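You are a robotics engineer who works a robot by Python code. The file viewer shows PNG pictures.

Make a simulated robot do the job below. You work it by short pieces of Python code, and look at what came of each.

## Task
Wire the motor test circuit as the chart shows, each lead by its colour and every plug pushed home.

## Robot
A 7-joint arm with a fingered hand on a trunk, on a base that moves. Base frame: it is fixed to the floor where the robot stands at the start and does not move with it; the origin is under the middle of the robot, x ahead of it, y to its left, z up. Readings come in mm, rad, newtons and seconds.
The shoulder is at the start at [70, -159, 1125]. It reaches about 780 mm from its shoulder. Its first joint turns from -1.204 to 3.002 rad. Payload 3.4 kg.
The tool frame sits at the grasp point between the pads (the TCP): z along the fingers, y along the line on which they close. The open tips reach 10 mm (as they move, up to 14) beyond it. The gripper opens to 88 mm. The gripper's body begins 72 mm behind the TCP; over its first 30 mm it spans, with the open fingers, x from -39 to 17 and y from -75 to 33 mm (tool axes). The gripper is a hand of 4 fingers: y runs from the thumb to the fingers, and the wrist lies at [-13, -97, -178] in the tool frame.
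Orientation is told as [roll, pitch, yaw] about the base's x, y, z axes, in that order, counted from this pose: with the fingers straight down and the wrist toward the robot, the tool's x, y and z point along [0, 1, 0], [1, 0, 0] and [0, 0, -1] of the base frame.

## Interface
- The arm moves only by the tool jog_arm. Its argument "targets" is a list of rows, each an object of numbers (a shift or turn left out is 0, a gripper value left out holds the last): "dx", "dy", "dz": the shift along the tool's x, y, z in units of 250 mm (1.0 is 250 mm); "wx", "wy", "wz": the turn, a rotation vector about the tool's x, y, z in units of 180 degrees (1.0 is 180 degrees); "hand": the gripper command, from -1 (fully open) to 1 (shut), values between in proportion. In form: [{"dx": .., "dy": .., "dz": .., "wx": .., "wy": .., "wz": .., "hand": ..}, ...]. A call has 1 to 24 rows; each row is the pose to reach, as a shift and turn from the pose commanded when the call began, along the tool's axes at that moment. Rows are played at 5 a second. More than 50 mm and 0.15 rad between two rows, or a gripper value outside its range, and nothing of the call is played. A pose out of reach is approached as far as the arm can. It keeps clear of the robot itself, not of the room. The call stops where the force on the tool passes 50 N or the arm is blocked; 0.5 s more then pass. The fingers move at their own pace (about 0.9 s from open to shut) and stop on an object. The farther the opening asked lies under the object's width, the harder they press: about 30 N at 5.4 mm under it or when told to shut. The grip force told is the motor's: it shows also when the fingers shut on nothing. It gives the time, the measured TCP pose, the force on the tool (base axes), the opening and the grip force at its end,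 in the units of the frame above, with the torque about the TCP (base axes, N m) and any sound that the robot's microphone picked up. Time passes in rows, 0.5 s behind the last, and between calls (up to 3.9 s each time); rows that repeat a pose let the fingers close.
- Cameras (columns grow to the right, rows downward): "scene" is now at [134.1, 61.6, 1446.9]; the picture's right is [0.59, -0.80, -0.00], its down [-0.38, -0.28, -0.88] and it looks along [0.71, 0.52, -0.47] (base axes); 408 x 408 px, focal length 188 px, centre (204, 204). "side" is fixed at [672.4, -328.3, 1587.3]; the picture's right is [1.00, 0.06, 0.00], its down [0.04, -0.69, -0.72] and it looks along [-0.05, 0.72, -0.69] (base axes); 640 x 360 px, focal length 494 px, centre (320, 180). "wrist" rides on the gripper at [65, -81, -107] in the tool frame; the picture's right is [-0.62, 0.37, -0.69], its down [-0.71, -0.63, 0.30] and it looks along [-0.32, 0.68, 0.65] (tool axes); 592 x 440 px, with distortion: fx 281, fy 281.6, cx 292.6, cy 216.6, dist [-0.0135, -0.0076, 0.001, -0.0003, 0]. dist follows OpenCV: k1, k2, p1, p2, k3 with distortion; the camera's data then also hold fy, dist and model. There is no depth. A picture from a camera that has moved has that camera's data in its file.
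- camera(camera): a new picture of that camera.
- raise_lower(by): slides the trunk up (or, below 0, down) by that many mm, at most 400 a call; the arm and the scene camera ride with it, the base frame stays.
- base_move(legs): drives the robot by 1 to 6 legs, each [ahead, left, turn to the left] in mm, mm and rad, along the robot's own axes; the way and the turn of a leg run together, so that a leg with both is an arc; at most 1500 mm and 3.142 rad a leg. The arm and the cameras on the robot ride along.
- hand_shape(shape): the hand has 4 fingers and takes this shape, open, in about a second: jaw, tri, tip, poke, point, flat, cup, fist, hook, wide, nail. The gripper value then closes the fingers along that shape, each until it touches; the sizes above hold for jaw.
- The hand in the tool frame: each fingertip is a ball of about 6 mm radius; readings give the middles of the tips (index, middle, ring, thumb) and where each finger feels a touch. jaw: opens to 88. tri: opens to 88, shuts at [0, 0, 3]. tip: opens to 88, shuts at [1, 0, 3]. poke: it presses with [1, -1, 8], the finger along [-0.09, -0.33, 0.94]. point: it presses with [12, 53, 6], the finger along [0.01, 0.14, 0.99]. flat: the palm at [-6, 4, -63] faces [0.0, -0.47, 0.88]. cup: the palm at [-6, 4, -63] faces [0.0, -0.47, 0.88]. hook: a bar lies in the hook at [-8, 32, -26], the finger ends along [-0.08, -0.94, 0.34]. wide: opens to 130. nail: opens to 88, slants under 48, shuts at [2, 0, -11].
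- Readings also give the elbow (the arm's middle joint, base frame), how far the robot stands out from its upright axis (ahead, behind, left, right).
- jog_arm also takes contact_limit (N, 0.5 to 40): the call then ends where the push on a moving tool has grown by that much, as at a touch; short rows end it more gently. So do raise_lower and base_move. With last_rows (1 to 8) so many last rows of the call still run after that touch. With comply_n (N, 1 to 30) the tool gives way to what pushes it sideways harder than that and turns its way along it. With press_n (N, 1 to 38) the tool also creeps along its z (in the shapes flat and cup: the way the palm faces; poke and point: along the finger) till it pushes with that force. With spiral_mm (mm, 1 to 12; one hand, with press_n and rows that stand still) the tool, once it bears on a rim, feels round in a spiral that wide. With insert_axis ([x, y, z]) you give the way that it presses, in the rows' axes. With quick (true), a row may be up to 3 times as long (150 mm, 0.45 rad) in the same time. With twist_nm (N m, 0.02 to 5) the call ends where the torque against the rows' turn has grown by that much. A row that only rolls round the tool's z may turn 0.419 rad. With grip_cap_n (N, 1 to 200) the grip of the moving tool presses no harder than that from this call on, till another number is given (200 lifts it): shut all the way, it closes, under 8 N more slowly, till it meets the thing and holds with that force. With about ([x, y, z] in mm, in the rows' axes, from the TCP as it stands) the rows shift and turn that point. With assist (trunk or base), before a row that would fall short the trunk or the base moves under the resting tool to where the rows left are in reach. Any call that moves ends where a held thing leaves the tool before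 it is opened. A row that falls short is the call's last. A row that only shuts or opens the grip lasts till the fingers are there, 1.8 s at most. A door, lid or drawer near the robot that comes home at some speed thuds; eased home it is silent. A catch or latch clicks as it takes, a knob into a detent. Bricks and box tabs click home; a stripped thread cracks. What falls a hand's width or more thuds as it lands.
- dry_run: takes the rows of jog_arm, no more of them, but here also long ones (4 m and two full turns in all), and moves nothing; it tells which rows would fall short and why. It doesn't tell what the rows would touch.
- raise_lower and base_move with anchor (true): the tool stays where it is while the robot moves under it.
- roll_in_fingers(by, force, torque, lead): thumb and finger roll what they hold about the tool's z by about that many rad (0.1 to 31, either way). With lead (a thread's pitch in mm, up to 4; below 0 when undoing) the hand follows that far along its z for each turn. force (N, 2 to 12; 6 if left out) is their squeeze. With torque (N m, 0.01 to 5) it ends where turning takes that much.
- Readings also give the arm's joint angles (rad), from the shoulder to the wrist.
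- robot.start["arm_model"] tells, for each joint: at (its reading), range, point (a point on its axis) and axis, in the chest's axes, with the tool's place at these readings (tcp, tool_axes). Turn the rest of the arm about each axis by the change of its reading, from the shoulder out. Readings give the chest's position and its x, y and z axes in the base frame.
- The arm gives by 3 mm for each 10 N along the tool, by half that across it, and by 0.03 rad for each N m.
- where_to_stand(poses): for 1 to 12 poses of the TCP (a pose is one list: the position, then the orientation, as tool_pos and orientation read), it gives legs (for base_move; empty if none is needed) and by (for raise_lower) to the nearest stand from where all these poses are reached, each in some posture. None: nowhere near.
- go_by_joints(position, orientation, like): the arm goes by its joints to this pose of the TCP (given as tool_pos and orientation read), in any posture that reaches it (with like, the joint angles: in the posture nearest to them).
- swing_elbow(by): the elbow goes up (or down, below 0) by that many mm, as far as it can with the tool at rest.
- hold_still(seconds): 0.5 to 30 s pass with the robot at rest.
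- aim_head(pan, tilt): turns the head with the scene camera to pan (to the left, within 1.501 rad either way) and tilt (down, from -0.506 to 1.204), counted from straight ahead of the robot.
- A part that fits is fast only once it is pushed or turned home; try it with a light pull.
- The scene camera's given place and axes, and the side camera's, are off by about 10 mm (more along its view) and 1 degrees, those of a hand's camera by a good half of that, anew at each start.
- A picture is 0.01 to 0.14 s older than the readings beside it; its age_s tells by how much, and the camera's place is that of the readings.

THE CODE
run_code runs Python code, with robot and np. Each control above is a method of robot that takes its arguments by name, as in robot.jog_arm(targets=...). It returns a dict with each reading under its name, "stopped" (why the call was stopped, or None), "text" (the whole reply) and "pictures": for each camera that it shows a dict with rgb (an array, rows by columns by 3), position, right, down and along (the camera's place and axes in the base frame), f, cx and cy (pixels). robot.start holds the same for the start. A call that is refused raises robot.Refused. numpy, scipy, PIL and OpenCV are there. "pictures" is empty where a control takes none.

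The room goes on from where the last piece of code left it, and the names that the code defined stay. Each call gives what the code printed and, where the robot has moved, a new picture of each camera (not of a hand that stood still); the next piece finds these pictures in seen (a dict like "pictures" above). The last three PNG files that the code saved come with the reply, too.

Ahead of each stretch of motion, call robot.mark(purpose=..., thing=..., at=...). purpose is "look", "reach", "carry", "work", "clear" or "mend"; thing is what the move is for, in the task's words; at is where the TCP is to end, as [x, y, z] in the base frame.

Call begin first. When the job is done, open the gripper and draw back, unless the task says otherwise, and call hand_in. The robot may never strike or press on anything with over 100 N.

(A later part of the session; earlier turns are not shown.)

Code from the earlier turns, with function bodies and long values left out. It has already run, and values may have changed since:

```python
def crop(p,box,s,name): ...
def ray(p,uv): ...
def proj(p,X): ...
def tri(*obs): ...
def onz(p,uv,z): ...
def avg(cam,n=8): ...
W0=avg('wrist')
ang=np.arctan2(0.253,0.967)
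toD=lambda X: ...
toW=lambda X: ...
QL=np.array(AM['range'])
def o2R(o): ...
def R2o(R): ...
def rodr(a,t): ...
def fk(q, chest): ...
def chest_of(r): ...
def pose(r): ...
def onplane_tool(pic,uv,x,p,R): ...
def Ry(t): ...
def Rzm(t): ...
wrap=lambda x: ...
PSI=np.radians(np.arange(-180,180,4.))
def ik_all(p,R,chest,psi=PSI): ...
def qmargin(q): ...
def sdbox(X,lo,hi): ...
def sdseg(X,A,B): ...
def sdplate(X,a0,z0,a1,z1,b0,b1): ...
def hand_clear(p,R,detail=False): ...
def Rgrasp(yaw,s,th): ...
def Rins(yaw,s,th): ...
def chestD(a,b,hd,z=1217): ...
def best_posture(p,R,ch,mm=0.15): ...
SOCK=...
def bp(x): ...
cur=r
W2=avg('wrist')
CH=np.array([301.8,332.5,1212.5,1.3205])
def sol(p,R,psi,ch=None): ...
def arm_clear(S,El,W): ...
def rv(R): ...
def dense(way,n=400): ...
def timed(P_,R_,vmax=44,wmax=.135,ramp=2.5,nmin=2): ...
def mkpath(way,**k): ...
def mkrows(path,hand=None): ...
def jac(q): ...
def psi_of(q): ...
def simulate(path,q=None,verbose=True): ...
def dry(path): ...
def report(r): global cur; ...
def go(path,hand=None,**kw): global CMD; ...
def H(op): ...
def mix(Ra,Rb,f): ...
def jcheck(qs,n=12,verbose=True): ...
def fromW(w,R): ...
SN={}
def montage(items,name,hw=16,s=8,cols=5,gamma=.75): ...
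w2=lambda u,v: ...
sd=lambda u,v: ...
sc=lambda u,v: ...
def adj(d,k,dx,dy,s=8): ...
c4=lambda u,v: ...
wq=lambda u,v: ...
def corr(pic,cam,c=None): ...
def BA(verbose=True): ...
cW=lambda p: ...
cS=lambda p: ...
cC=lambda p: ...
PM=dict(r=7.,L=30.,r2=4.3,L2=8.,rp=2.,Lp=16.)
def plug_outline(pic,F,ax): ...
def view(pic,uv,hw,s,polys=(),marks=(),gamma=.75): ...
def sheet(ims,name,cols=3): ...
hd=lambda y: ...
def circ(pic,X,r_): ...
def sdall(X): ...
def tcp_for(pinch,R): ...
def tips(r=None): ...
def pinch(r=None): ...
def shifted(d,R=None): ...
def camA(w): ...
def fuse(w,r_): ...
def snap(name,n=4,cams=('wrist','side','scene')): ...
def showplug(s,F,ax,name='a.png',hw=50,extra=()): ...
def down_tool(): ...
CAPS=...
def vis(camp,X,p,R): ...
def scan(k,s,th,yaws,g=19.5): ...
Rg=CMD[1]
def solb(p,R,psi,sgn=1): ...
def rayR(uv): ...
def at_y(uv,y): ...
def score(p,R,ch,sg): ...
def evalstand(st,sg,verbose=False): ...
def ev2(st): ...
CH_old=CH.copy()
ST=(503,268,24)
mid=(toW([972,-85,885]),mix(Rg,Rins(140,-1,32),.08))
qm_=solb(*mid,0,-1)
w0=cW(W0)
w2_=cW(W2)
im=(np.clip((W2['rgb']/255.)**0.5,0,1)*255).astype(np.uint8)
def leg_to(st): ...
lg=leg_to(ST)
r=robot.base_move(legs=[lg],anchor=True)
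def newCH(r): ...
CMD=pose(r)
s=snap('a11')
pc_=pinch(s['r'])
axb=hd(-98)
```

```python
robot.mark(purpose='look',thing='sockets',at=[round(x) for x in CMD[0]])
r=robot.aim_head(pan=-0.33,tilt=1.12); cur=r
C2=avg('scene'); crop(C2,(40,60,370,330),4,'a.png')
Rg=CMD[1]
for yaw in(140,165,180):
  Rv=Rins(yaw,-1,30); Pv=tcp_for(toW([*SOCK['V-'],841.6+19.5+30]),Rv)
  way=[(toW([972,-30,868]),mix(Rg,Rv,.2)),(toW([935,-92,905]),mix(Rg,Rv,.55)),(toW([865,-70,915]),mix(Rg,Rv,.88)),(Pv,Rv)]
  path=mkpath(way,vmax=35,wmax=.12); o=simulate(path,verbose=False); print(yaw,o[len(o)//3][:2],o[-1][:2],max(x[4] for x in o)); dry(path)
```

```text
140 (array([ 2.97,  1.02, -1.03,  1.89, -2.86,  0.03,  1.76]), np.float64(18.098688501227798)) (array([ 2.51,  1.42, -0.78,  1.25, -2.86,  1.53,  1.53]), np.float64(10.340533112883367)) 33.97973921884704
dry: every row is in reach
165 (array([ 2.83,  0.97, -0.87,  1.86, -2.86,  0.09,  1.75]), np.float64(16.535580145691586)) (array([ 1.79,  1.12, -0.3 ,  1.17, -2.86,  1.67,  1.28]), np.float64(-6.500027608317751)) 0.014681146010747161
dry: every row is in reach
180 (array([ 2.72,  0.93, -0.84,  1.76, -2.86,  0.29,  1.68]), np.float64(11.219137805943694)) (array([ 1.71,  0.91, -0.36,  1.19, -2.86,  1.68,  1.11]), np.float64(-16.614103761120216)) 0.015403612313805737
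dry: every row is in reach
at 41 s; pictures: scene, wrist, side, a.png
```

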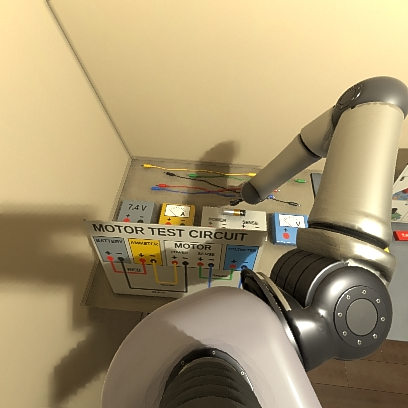

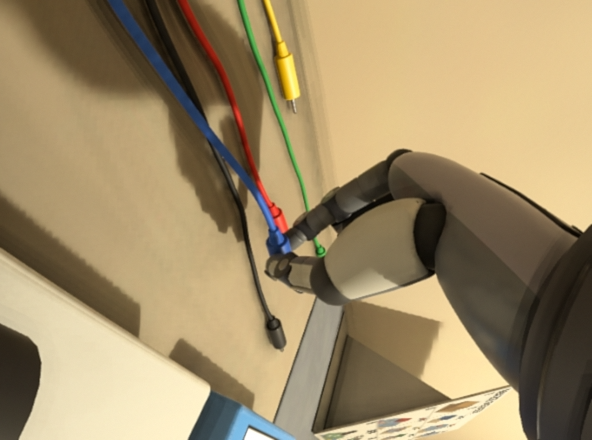

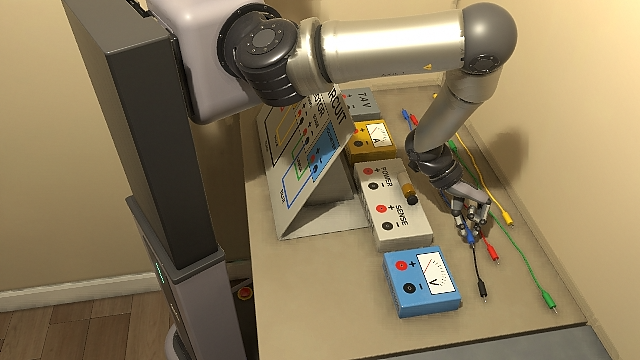

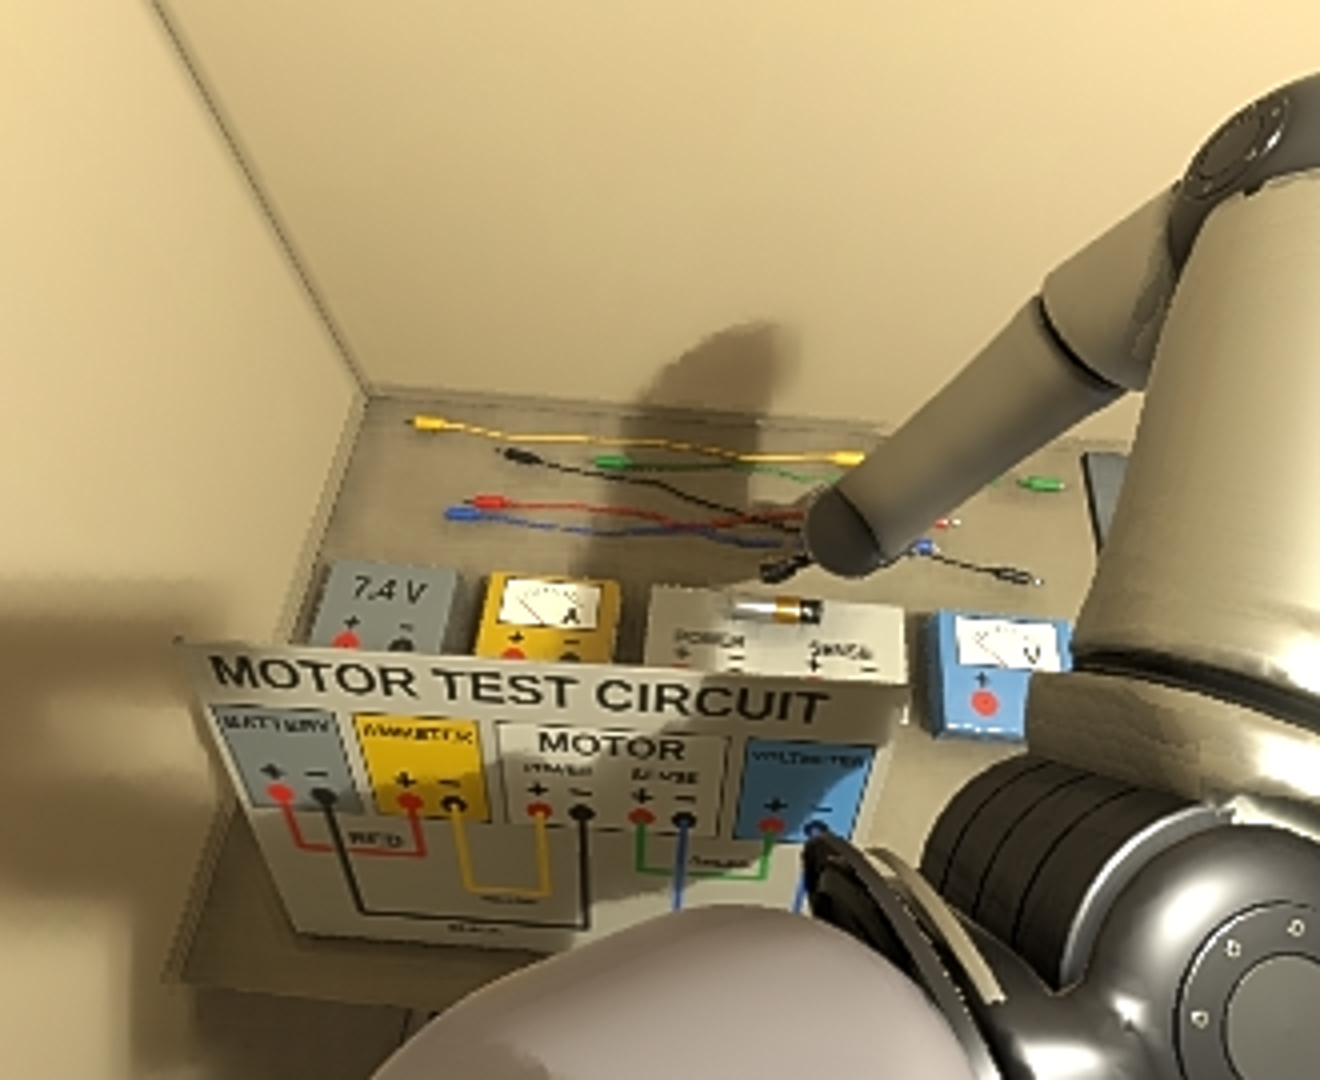

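```python
robot.mark(purpose='carry',thing='blue lead, right plug to voltmeter minus',at=[round(x) for x in toW([820,-26,862])])
Rv=Rins(160,-1,30)
way=[(toW([972,-25,866]),mix(Rg,Rv,.2)),(toW([930,-92,905]),mix(Rg,Rv,.6))]
path=mkpath(way,vmax=35,wmax=.125); dry(path)
r=go(path,hand=1)
s=snap('a12')
def inhand(s,Ft,at):
    p,R=pose(s['r']); return p+R@Ft,R@at
th=np.radians(32); at=np.array([-np.cos(th),0,np.sin(th)]); Ft=np.array([0.8,-0.6,3])+19.5*at
showplug(s,*inhand(s,Ft,at))
```

```text
dry: every row is in reach
stopped stopped in row 12: the held thing left the tool; the commanded pose is now the measured one | tcpD [944.5  -85.55 895.8 ] | err [0. 0. 0.] [0. 0. 0.] | F [0.4  0.72 0.5 ] M [-0.01, 0.0, 0.0] | open 0.0 21.1 | q [ 2.71  0.99 -0.93  1.58 -2.72  0.67  1.55] psi 7 trunk 1213
    fingertips: [[1.0, 4.8, 4.3], [-7.2, -4.9, -39.9], [-20.8, -6.1, -47.1], [2.5, -5.2, 2.9]]
    joints allow a turn about the tool's z of: [1.571, -1.745]
    stopped in row 12: the held thing left the tool; the commanded pose is now the measured one
at 43 s; pictures: scene, wrist, side, a.png
```

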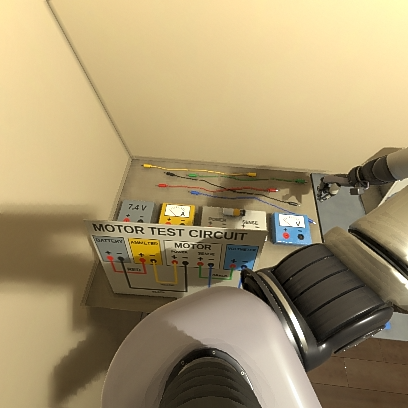

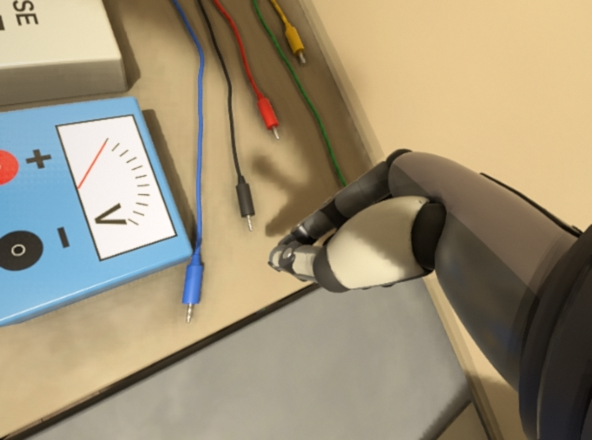

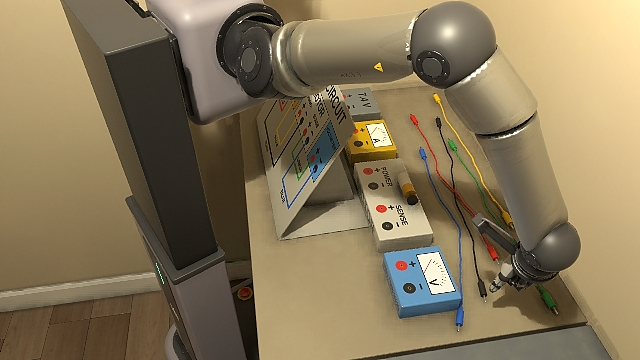

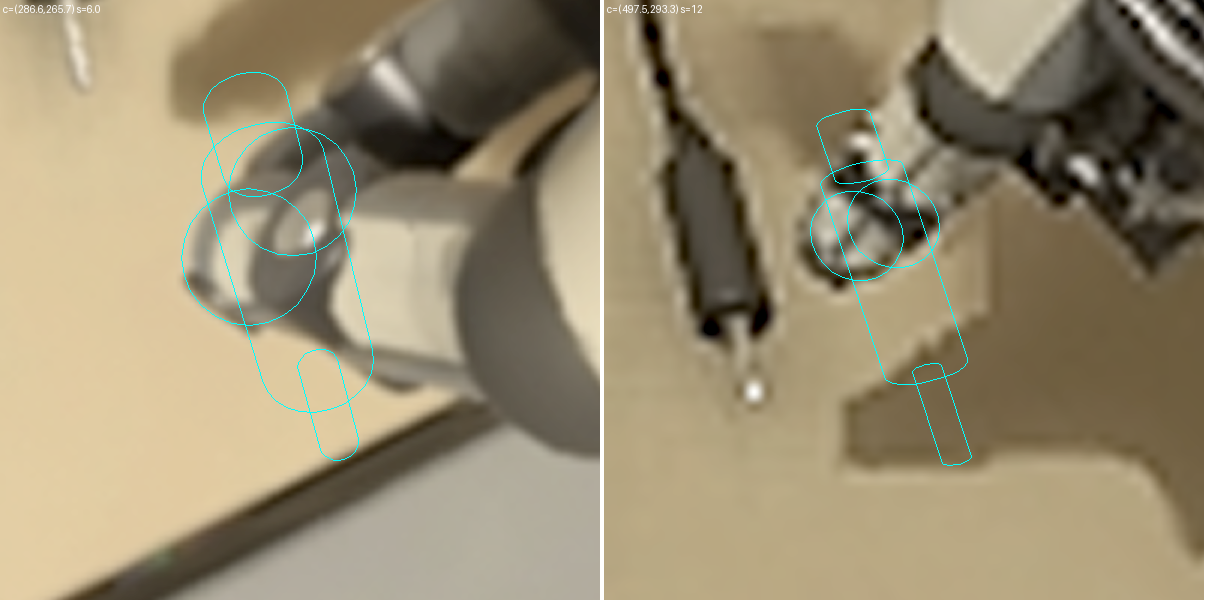

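```python
robot.mark(purpose='mend',thing='blue lead, right plug',at=[round(x) for x in CMD[0]])
r=robot.hand_shape(shape='nail'); report(r)
s=snap('a13')
w=cW(s['wrist']); sp=cS(s['side'])
for a,b in [((189,320),(459.5,331)),((193.5,284),(460,318))]:
    X,e=tri((w,a),(sp,b)); print(toD(X),e)
sheet([view(w,(195,285),45,6),view(sp,(458,315),22,12)],'a.png',2)
```

```text
stopped None | tcpD [944.39 -87.18 895.1 ] | err [-0.11 -1.62 -0.7 ] [ 0.05  0.03 -0.25] | F [ 0.12  0.07 -0.6 ] M [-0.03, -0.01, 0.02] | open 78.9 0.1 | q [ 2.71  0.99 -0.93  1.58 -2.72  0.66  1.55] psi 7 trunk 1213
    fingertips: [[-0.7, 47.0, 2.5], [-7.0, -3.3, -40.0], [-20.8, -6.1, -47.1], [0.0, -43.4, 2.9]]
[ 889.08 -105.15  806.56] [0.14 0.14]
[900.52 -82.11 806.63] [0.61 0.61]
at 46 s; pictures: scene, wrist, side, a.png
```

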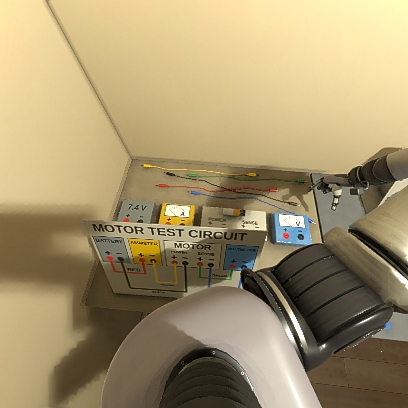

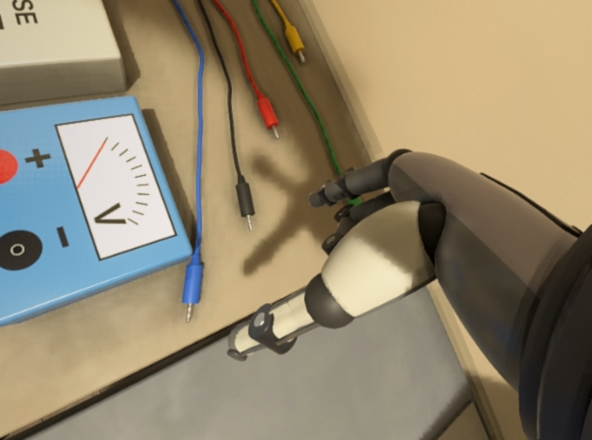

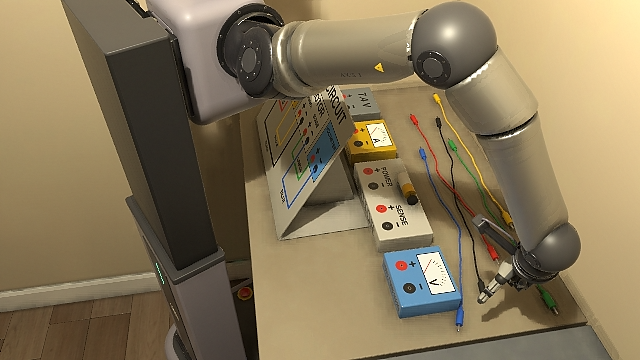

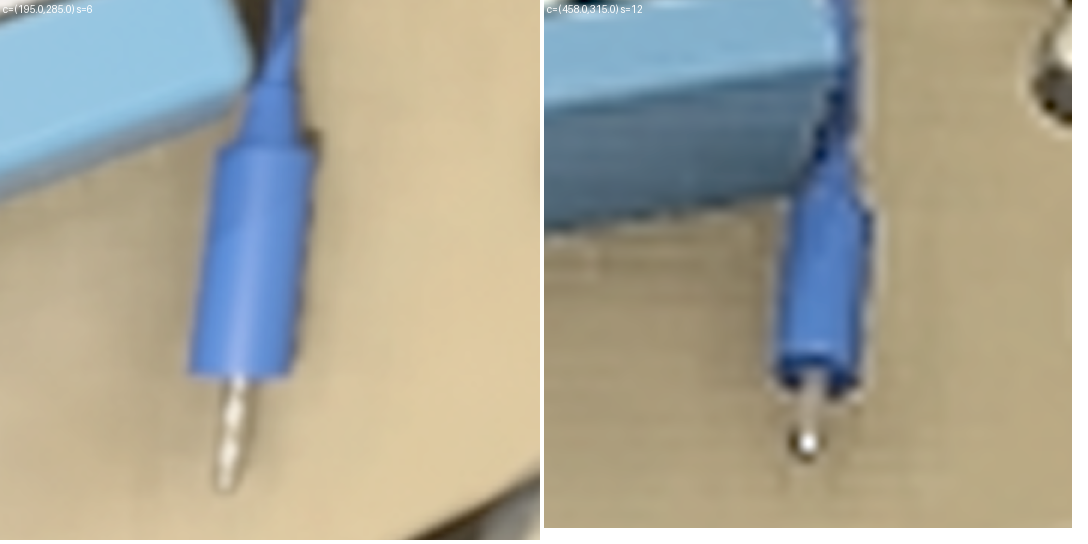

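```python
r=go([CMD]*3,hand=H(21),grip_cap_n=5)
s=snap('a14')
sheet([view(s['wrist'],(300,255),60,6),view(SN['a6']['wrist'],(300,255),60,6)],'a.png',2)
sheet([view(s['side'],(500,285),30,12),view(s['scene'],(330,192),25,14)],'b.png',2)
```

```text
stopped None | tcpD [944.39 -87.18 895.  ] | err [-0.11 -1.62 -0.8 ] [ 0.05  0.03 -0.25] | F [-0.27 -0.24  0.  ] M [-0.02, 0.03, 0.02] | open 21.4 0.1 | q [ 2.71  0.99 -0.93  1.58 -2.72  0.66  1.55] psi 7 trunk 1213
    mean force: [-0.1, -0.06, -0.23]
    fingertips: [[2.1, 16.2, -10.7], [-7.0, -3.3, -40.0], [-20.8, -6.1, -47.1], [1.7, -16.6, -12.2]]
    joints allow a turn about the tool's z of: [1.571, -1.745]
at 50 s; pictures: scene, wrist, side, a.png, b.png
```

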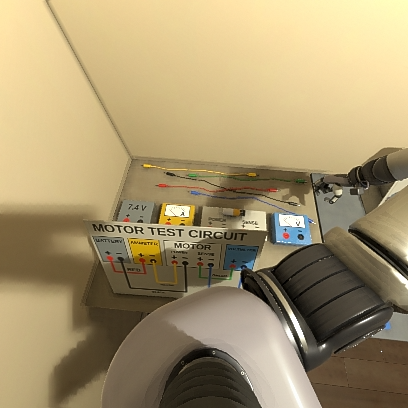

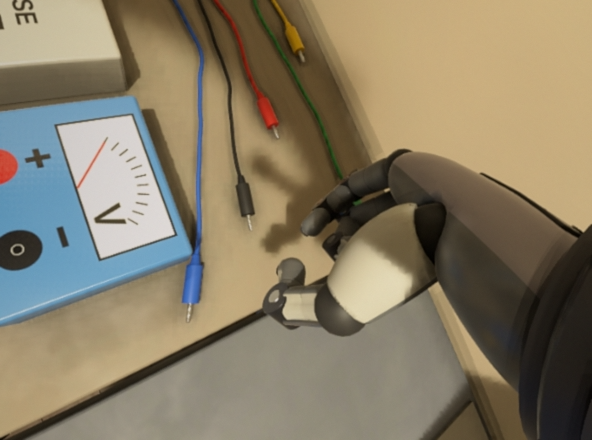

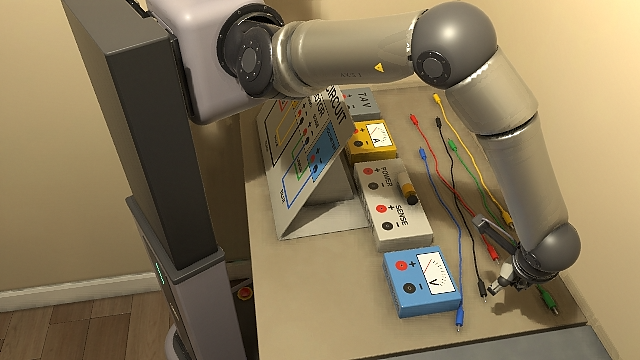

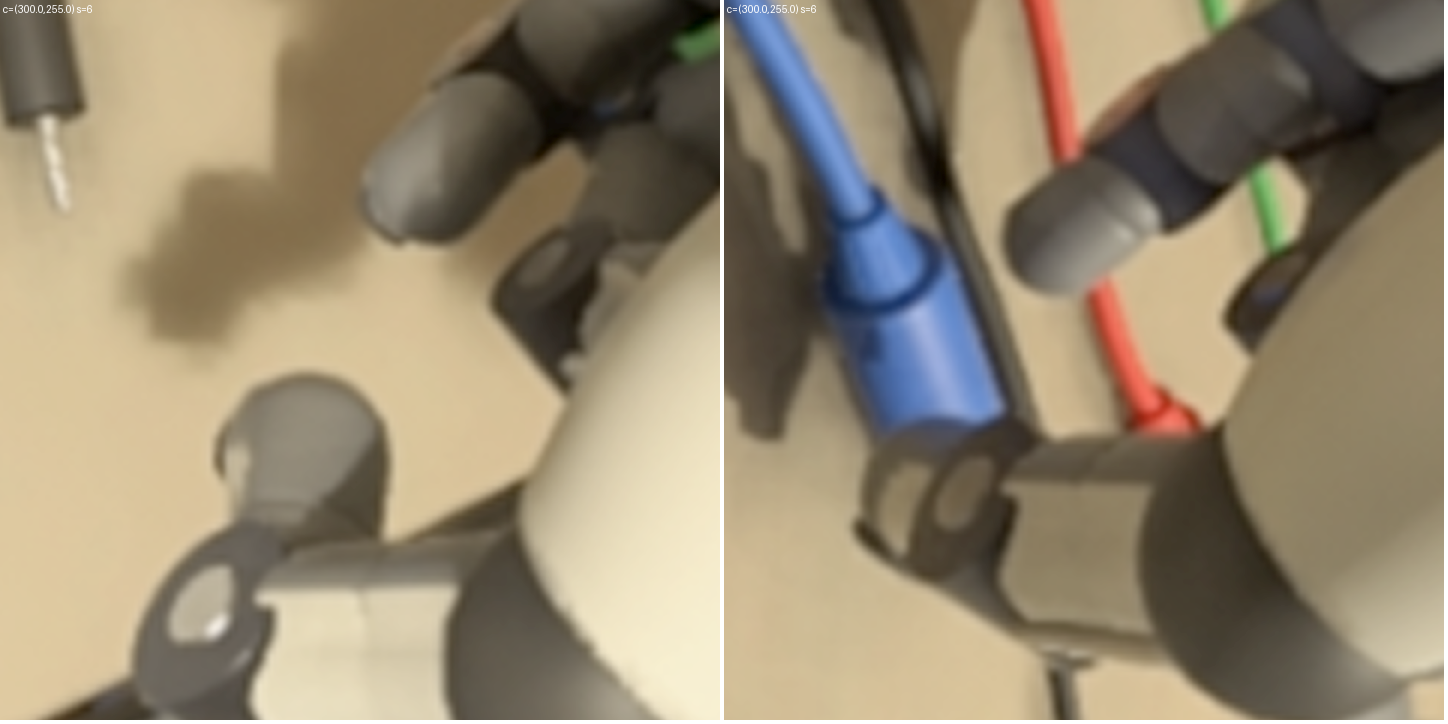

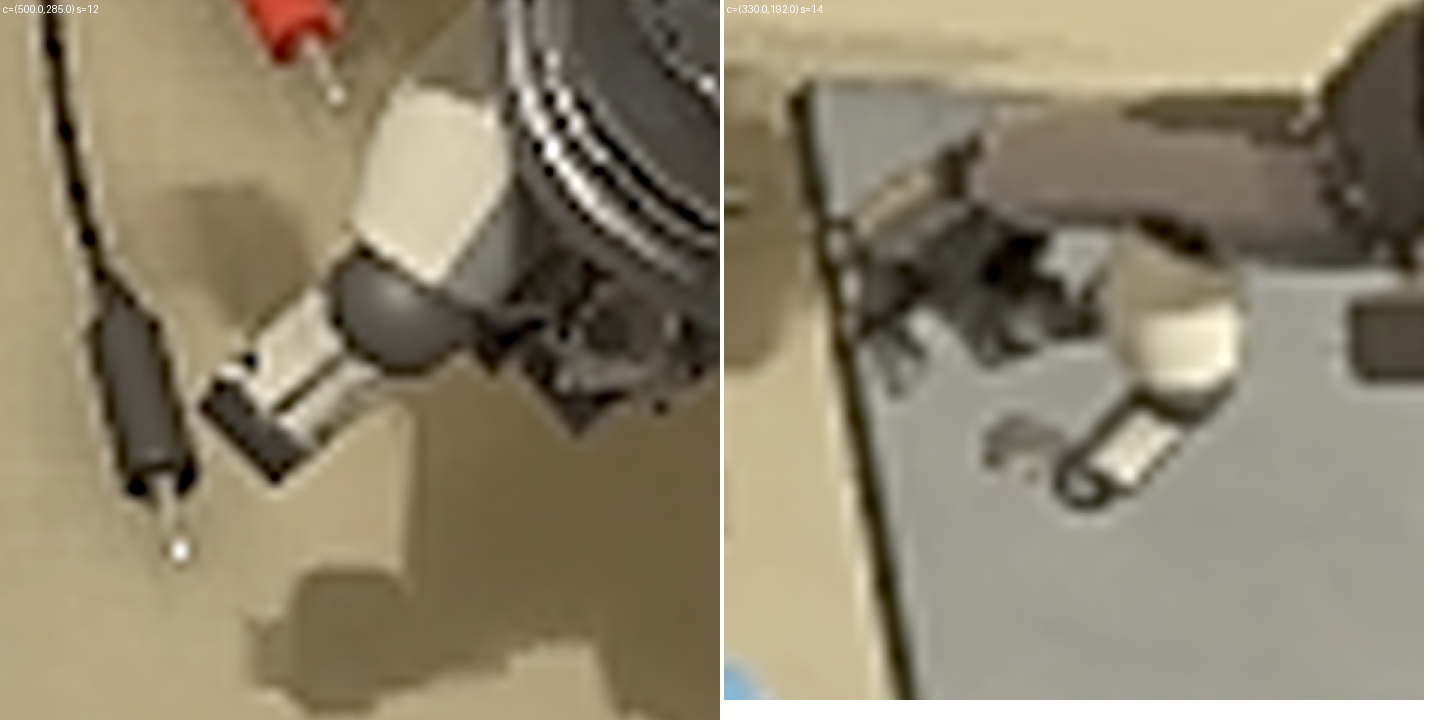

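```python
w=cW(SN['a14']['wrist']); sp=cS(SN['a14']['side'])
c6=lambda u,v:(150+u/6,240+v/6)
Xt=onz(w,c6(226,490),806.3); Xf=onz(w,c6(240,376),806.3); Xr=onz(w,c6(268,150),806.3)
print('tip',toD(Xt),'front',toD(Xf),'rear',toD(Xr),np.linalg.norm(Xt-Xf),np.linalg.norm(Xf-Xr),np.degrees(np.arctan2(*toD(Xf-Xr)[[1,0]])),'dia',np.linalg.norm(onz(w,c6(192,372),806.3)-onz(w,c6(290,375),806.3)))
print('volt corner',toD(onz(w,(191.5,252),841.6)),toD(onz(w,(2,319),841.6)),'V-',toD(onz(w,(17.5,250.5),841.6)))
print('black',toD(onz(w,(245.5,201),806.3)),toD(onz(w,(250.5,230),806.3)),'lead',[toD(onz(w,u,802.3)).round() for u in[(199,200),(201,130),(202,55),(178,5)]])
print('seam',toD(onz(w,(130,392),800.5)),toD(onz(w,(300,290),800.5)))
X,e=tri((sp,(423,154)),(cC(SN['a14']['scene']),(195.5,193.5))); print('blueL',toD(X),e,toD(onz(sp,(423,154),806.3)))
def capsopen(op):
    d=(op-9)/2; C=[((0,-11.5-d,2.8),(0,-20-d*.8,-16),6.5),((0,-20-d*.8,-16),(0,-30-d*.4,-42),8),((0,-30-d*.4,-42),(-2,-38,-70),14),((1,9+d,2.8),(2,19+d*.8,-10),6),((2,19+d*.8,-10),(4,28+d*.4,-30),7),((4,28+d*.4,-30),(8,26,-72),8)]+CAPS[6:]
    return np.array([np.r_[np.array(a)*(1-f)+np.array(b)*f,r_] for a,b,r_ in C for f in np.linspace(0,1,7)])
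def voltclear(p,R,op=19):
    C=capsopen(op); X=toD(C[:,:3]@R.T+p); return (sdbox(X,[795,-63.5,790],[904,56,841.6])-C[:,3]).min()
axb=(Xf-Xr)/np.linalg.norm(Xf-Xr)
for g in(14,11):
  for y in(-114,-106,-98):
    print(g,y,[round(voltclear(tcp_for(Xf-axb*g+[0,0,1],Rgrasp(y,-1,t)),Rgrasp(y,-1,t)),1) for t in(0,5,10,15,20,25)])
for pt in([950,-100],[940,-105],[935,-110]):
  print(pt,[round(voltclear(tcp_for(toW([*pt,807]),Rgrasp(y,-1,t)),Rgrasp(y,-1,t)),1) for y in(-105,-95) for t in(30,35,38)])
```

```text
tip [ 887.73 -105.75  806.3 ] front [893.96 -94.01 806.3 ] rear [906.92 -69.54 806.3 ] 13.289075893876129 27.691392682353847 -117.91712228196484 dia 11.568428527455904
volt corner [904.57 -62.48 841.6 ] [806.92 -58.81 841.6 ] V- [822.2  -27.22 841.6 ]
black [965.03 -35.16 806.3 ] [958.94 -60.26 806.3 ] lead [array([930., -21., 802.]), array([954.,  39., 802.]), array([984., 113., 802.]), array([981., 170., 802.])]
seam [ 839.12 -131.16  800.5 ] [ 981.3  -125.92  800.5 ]
blueL [984.32 348.98 808.03] [2.86 2.86] [988.52 352.33 806.3 ]
14 -114 [np.float64(-2.2), np.float64(-4.0), np.float64(-6.5), np.float64(-8.5), np.float64(-10.9), np.float64(-13.3)]
14 -106 [np.float64(0.2), np.float64(-2.1), np.float64(-3.9), np.float64(-6.5), np.float64(-8.2), np.float64(-10.2)]
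14 -98 [np.float64(3.5), np.float64(0.5), np.float64(-2.3), np.float64(-4.6), np.float64(-6.1), np.float64(-8.8)]
11 -114 [np.float64(-0.8), np.float64(-2.7), np.float64(-4.4), np.float64(-7.1), np.float64(-8.3), np.float64(-10.6)]
11 -106 [np.float64(2.1), np.float64(-0.6), np.float64(-3.0), np.float64(-4.9), np.float64(-6.9), np.float64(-9.4)]
11 -98 [np.float64(5.7), np.float64(2.4), np.float64(-0.7), np.float64(-3.6), np.float64(-6.0), np.float64(-7.6)]
[950, -100] [np.float64(8.3), np.float64(8.1), np.float64(4.3), np.float64(5.9), np.float64(3.8), np.float64(2.9)]
[940, -105] [np.float64(2.5), np.float64(0.3), np.float64(-0.6), np.float64(3.7), np.float64(-0.3), np.float64(-2.5)]
[935, -110] [np.float64(3.8), np.float64(0.2), np.float64(-1.7), np.float64(7.3), np.float64(2.9), np.float64(0.1)]
at 50 s; pictures: none, as the robot has not moved
```

```python
PM.update(r=5.7,L=27.7,Lp=13.3)
QS=QL+np.array([.12,-.12])
def simulate(path,q=None,verbose=True,fast=False):
    q=np.array(cur['joint angles'] if q is None else q,float);out=[]
    for p1,R1 in path:
        for it in range(30):
            p,R,pts,J=jac(q);e=np.r_[(p1-p)/250,rv(R1@R.T)]
            if np.linalg.norm(e)<2e-3:break
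            e=e*min(1,.06/np.linalg.norm(e)); w=np.ones(7)
            for _ in range(2):
                Jw=J*w; dq=w*(Jw.T@np.linalg.solve(Jw@Jw.T+1e-3*np.eye(6),e))
                m=np.where(dq>0,QL[:,1]-q,q-QL[:,0]); w=np.clip((m-.08)/.4,.02,1)
            q=np.clip(q+dq,QL[:,0],QL[:,1])
        p,R,pts,J=jac(q); rng=None
        if not fast:
            o=ik_all(p1,R1,CH)
            if o is not None:
                pp=np.degrees(PSI);c=arm_clear(o[3],o[1][:len(PSI)],o[4]);g=pp[(c>5)&(abs(pp)<130)]; rng=(int(g.min()),int(g.max())) if len(g) else None
        out.append((q.copy(),psi_of(q),hand_clear(p1,R1),arm_clear(pts[1],pts[3][None],pts[5])[0],np.linalg.norm(p1-p),rng))
    if verbose:
        n=len(out); idx=sorted(set(list(range(0,n,max(1,n//5)))+[n-1]))
        for i in idx:
            o=out[i];print(i,np.round(toD(path[i][0])),o[0],f"psi{o[1]:.0f} h{o[2]:.0f} a{o[3]:.0f} e{o[4]:.0f}",o[5])
        print('rows',n,'min hand',round(min(o[2] for o in out)),'min arm',round(min(o[3] for o in out)),'qm',round(min(qmargin(o[0]) for o in out),2),'maxerr',round(max(o[4] for o in out),1))
    return out
G=Xf-axb*13+[0,0,1]
for t in(-10,-15,-20): print(t,[round(voltclear(tcp_for(G,Rgrasp(y,-1,t)),Rgrasp(y,-1,t)),1) for y in(-118,-112)])
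R1=Rgrasp(-114,-1,-18); R2=Rgrasp(-101,-1,35); G2=toW([953,-103,807.3])
p1=mkpath([(tcp_for(G+toW([0,-8,22]),R1),R1)]); o=simulate(p1); dry(p1)
sv=CMD
CMD=(tcp_for(G,R1),R1); p2=mkpath([(tcp_for(G2,Rgrasp(-101,-1,-10)),Rgrasp(-101,-1,-10)),(tcp_for(G2,R2),R2)]); o2=simulate(p2,q=o[-1][0])
CMD=p2[-1]
for yaw in(120,140):
  Rv=Rins(yaw,-1,35); Pv=tcp_for(toW([*SOCK['V-'],841.6+19.5+30]),Rv)
  p3=mkpath([(toW([935,-100,875]),mix(R2,Rv,.35)),(toW([865,-70,910]),mix(R2,Rv,.85)),(Pv,Rv)]); o3=simulate(p3,q=o2[-1][0])
CMD=sv
```

```text
-10 [np.float64(0.8), np.float64(3.5)]
-15 [np.float64(3.0), np.float64(6.1)]
-20 [np.float64(5.0), np.float64(6.6)]
0 [943. -86. 894.] [ 2.72  1.   -0.94  1.58 -2.69  0.65  1.54] psi7 h78 a112 e0 (-112, 128)
2 [934. -87. 881.] [ 2.78  1.02 -1.04  1.67 -2.39  0.55  1.37] psi6 h62 a115 e0 (-108, 128)
4 [922. -89. 864.] [ 2.82  1.05 -1.15  1.78 -1.86  0.51  1.02] psi3 h43 a132 e0 (-104, 128)
6 [910. -90. 847.] [ 2.82  1.11 -1.22  1.87 -1.35  0.59  0.69] psi0 h27 a132 e0 (-100, 128)
8 [901. -91. 834.] [ 2.83  1.17 -1.25  1.93 -1.06  0.7   0.54] psi-1 h16 a120 e0 (-100, 128)
9 [900. -92. 832.] [ 2.83  1.18 -1.25  1.93 -1.03  0.72  0.53] psi-2 h15 a116 e0 (-100, 128)
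rows 10 min hand 15 min arm 111 qm 0.14 maxerr 0.1
dry: every row is in reach
0 [906. -86. 810.] [ 2.82  1.26 -1.2   1.87 -0.99  0.68  0.45] psi2 h9 a94 e0 (-96, 128)
2 [ 950. -103.  810.] [ 2.82  1.28 -1.09  1.71 -1.17  0.48  0.46] psi10 h18 a107 e0 (-96, 128)
4 [ 953. -104.  810.] [ 2.67  1.21 -0.91  1.78 -0.73  0.46 -0.09] psi10 h17 a105 e0 (-96, 128)
6 [ 953. -103.  810.] [ 2.33  1.08 -0.64  1.88 -0.2   0.65 -0.52] psi4 h16 a97 e0 (-96, 128)
8 [ 953. -102.  810.] [ 2.07  0.94 -0.42  1.91  0.17  0.85 -0.74] psi-0 h12 a83 e0 (-92, 128)
10 [ 953. -102.  810.] [ 1.98  0.88 -0.34  1.91  0.29  0.93 -0.8 ] psi-2 h8 a74 e0 (-88, 128)
rows 11 min hand 8 min arm 74 qm 0.15 maxerr 0.2
0 [ 953. -102.  813.] [ 2.02  0.89 -0.38  1.92  0.26  0.9  -0.79] psi-2 h11 a80 e0 (-92, 128)
3 [ 945. -101.  854.] [ 2.55  0.94 -0.82  1.99 -0.23  0.52 -0.57] psi3 h38 a131 e0 (-104, 128)
6 [929. -99. 883.] [ 2.84  0.96 -1.13  1.87 -1.7   0.39  0.76] psi4 h64 a132 e0 (-108, 128)
9 [901. -88. 902.] [ 2.66  0.99 -1.18  1.66 -2.11  0.93  1.21] psi-9 h70 a97 e0 (-116, 128)
12 [860. -67. 910.] [ 2.62  1.16 -1.19  1.48 -2.3   1.32  1.33] psi-10 h68 a80 e0 (-124, 128)
15 [822. -29. 892.] [ 2.61  1.3  -1.13  1.47 -2.42  1.42  1.32] psi-7 h39 a107 e0 (-112, 128)
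rows 16 min hand 11 min arm 80 qm 0.13 maxerr 0.3
0 [ 953. -102.  813.] [ 2.02  0.89 -0.38  1.92  0.26  0.9  -0.79] psi-2 h11 a80 e0 (-92, 128)
3 [ 946. -101.  851.] [ 2.51  0.93 -0.79  1.98 -0.2   0.49 -0.64] psi2 h38 a131 e0 (-100, 128)
6 [931. -99. 880.] [ 2.77  0.94 -1.06  1.83 -1.88  0.34  0.85] psi3 h64 a132 e0 (-108, 128)
9 [908. -91. 898.] [ 2.53  0.95 -1.06  1.6  -2.23  0.92  1.22] psi-11 h67 a87 e0 (-116, 128)
12 [873. -75. 910.] [ 2.43  1.1  -0.99  1.38 -2.45  1.32  1.32] psi-11 h56 a53 e0 (-128, 128)
15 [827. -33. 895.] [ 2.24  1.24 -0.75  1.34 -2.61  1.5   1.31] psi-7 h42 a71 e0 (-112, 128)
16 [822. -28. 892.] [ 2.21  1.25 -0.71  1.34 -2.62  1.51  1.31] psi-6 h39 a75 e0 (-108, 128)
rows 17 min hand 11 min arm 50 qm 0.11 maxerr 0.3
at 50 s; pictures: scene, wrist, side
```

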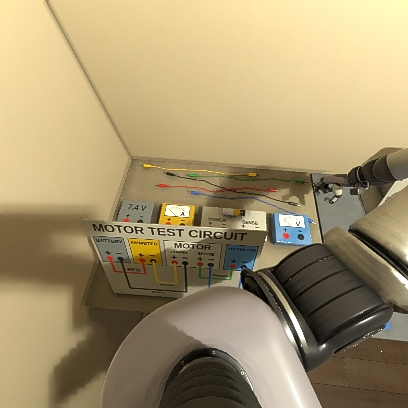

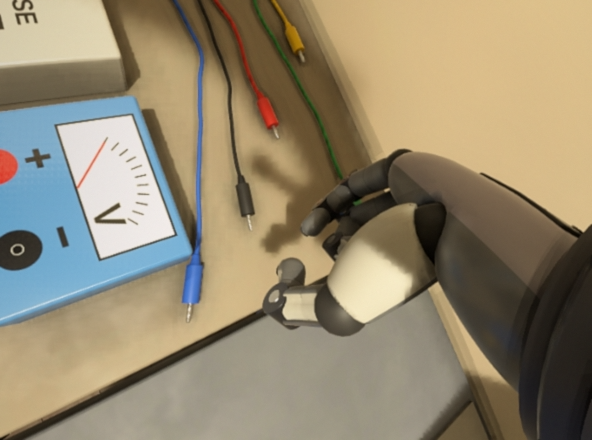

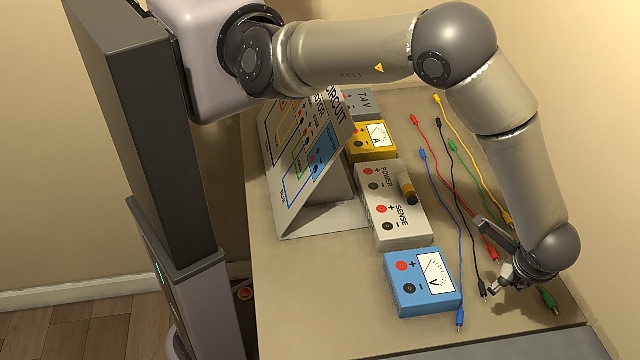

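```python
robot.mark(purpose='mend',thing='blue lead, right plug',at=[round(x) for x in G])
r=robot.hand_shape(shape='tip'); cur=r
p1=mkpath([(toW([925,-92,870]),mix(CMD[1],R1,.6)),(tcp_for(G+toW([0,-3,14]),R1),R1)],vmax=16); print(len(p1))
r=go(p1,hand=H(19))
s=snap('b1'); print(toD(tips(s['r']))[[0,3]],toD(pinch(s['r'])),toD(G)); showplug(s,Xf,axb)
```

```text
11
stopped None | tcpD [898.55 -86.97 822.3 ] | err [-1.03 -0.4  -1.57] [ 0.21 -0.22 -0.4 ] | F [ 0.   0.  -0.6] M [-0.01, 0.0, 0.03] | open 21.8 0.0 | q [ 2.75  1.2  -1.19  1.93 -0.99  0.75  0.51] psi -2 trunk 1213
    fingertips: [[1.1, 15.2, 4.1], [-7.5, -2.9, -38.8], [-20.8, -6.1, -47.1], [-0.4, -16.7, 2.1]]
    joints allow a turn about the tool's z of: [4.189, -1.92]
[[913.61 -90.91 818.3 ]
 [883.72 -79.58 819.66]] [898.66 -85.24 818.98] [900.04 -82.52 807.3 ]
at 54 s; pictures: scene, wrist, side, a.png
```

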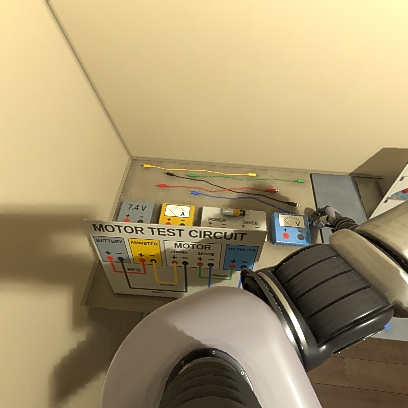

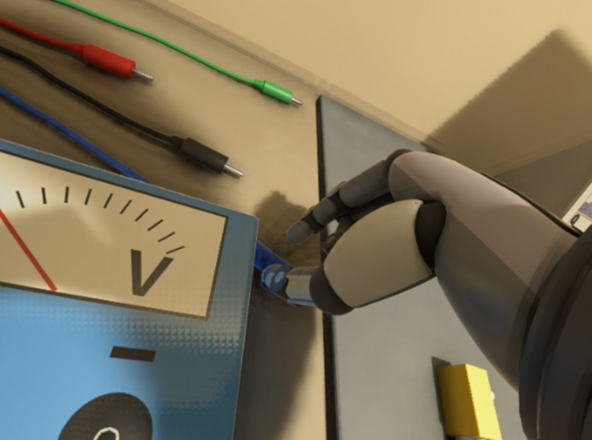

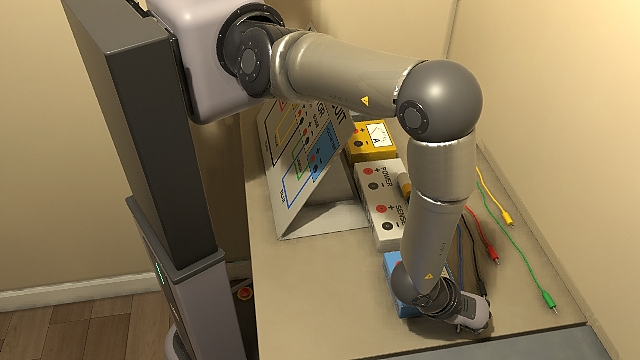

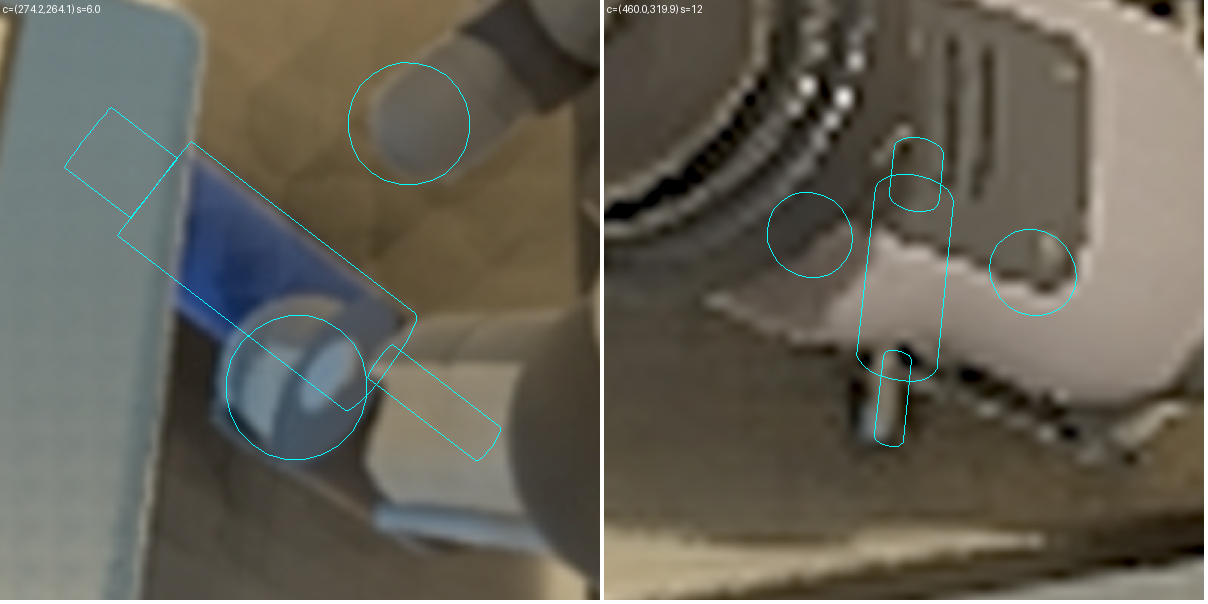

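```python
def touch_close(dxy,drop,op=19,name=None):
    d=toW([dxy[0],dxy[1],0])
    r=go([shifted(d*.7+[0,0,-drop*.45]),shifted(d+[0,0,-drop*.85])]+[shifted(d+[0,0,-drop])]*3,hand=H(op),press_n=3,insert_axis=down_tool())
    print(toD(tips())[[0,3]])
    return r
def close5():
    r=go([CMD]*4,hand=1,press_n=3,insert_axis=down_tool(),grip_cap_n=5); print(toD(tips())[[0,3]]); return r
r=touch_close((0.3,2.3),8)
s=snap('b2'); showplug(s,Xf,axb)
```

```text
stopped None | tcpD [898.92 -83.55 810.6 ] | err [0. 0. 0.] [0. 0. 0.] | F [-0.03 -0.92  0.3 ] M [0.03, 0.03, 0.02] | open 21.8 0.0 | q [ 2.75  1.24 -1.17  1.9  -0.97  0.74  0.47] psi -1 trunk 1213
    mean force: [0.01, -0.08, 0.26]
    fingertips: [[1.1, 15.2, 4.1], [-7.5, -2.9, -38.8], [-20.8, -6.1, -47.1], [-0.4, -16.7, 2.1]]
    joints allow a turn about the tool's z of: [1.396, -1.92]
[[913.74 -87.71 807.11]
 [883.84 -76.4  808.41]]
at 55 s; pictures: scene, wrist, side, a.png
```

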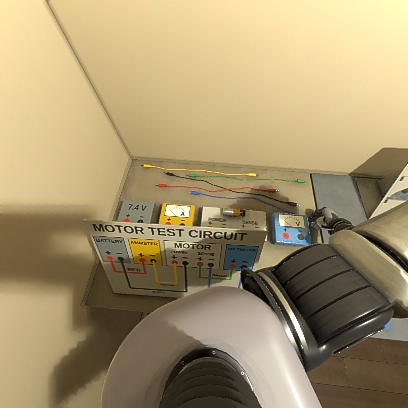

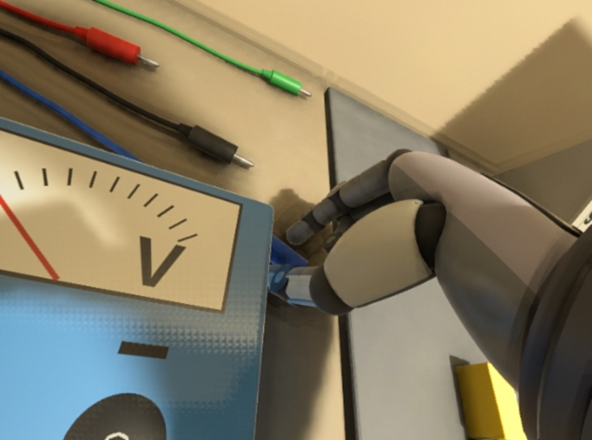

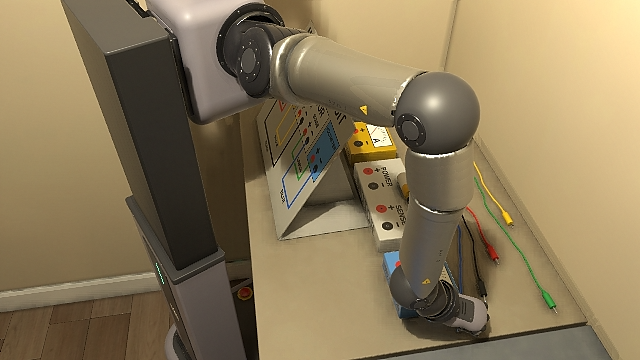

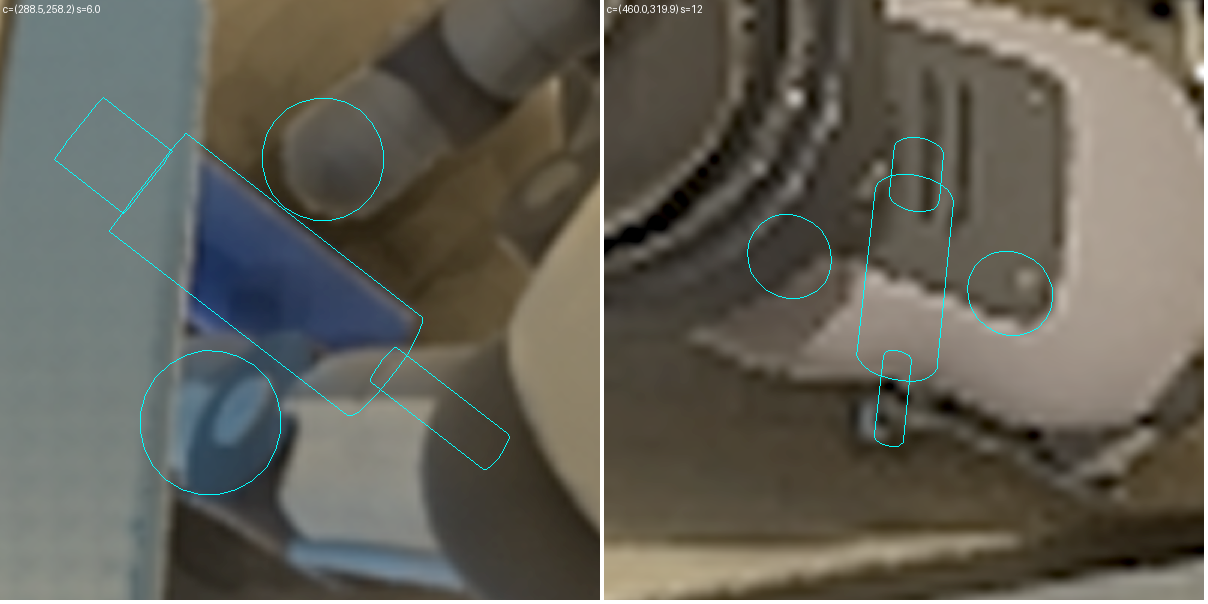

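```python
r=go([shifted([0,0,-1.])]*8,hand=[H(19)]*4+[1]*4,press_n=3,insert_axis=down_tool(),grip_cap_n=5); print(toD(tips())[[0,3]])
s=snap('b3'); showplug(s,Xf,axb)
```

```text
stopped None | tcpD [898.51 -83.96 811.  ] | err [0. 0. 0.] [0. 0. 0.] | F [-0.3   1.22  5.1 ] M [0.01, 0.03, 0.0] | open 5.1 5.2 | q [ 2.74  1.24 -1.17  1.9  -0.98  0.74  0.47] psi -1 trunk 1213
    mean force: [-0.67, -0.31, 3.81]
    fingertips: [[0.7, 9.6, 4.0], [-6.9, -3.3, -45.8], [-20.6, -5.2, -53.1], [1.0, -10.1, 3.0]]
    touch: [[0.1, 7.0, 3.7], -, -, [-0.7, -6.8, 5.4]]
    joints allow a turn about the tool's z of: [1.396, -1.92]
[[908.06 -86.18 807.46]
 [890.1  -78.07 808.43]]
at 58 s; pictures: scene, wrist, side, a.png
```

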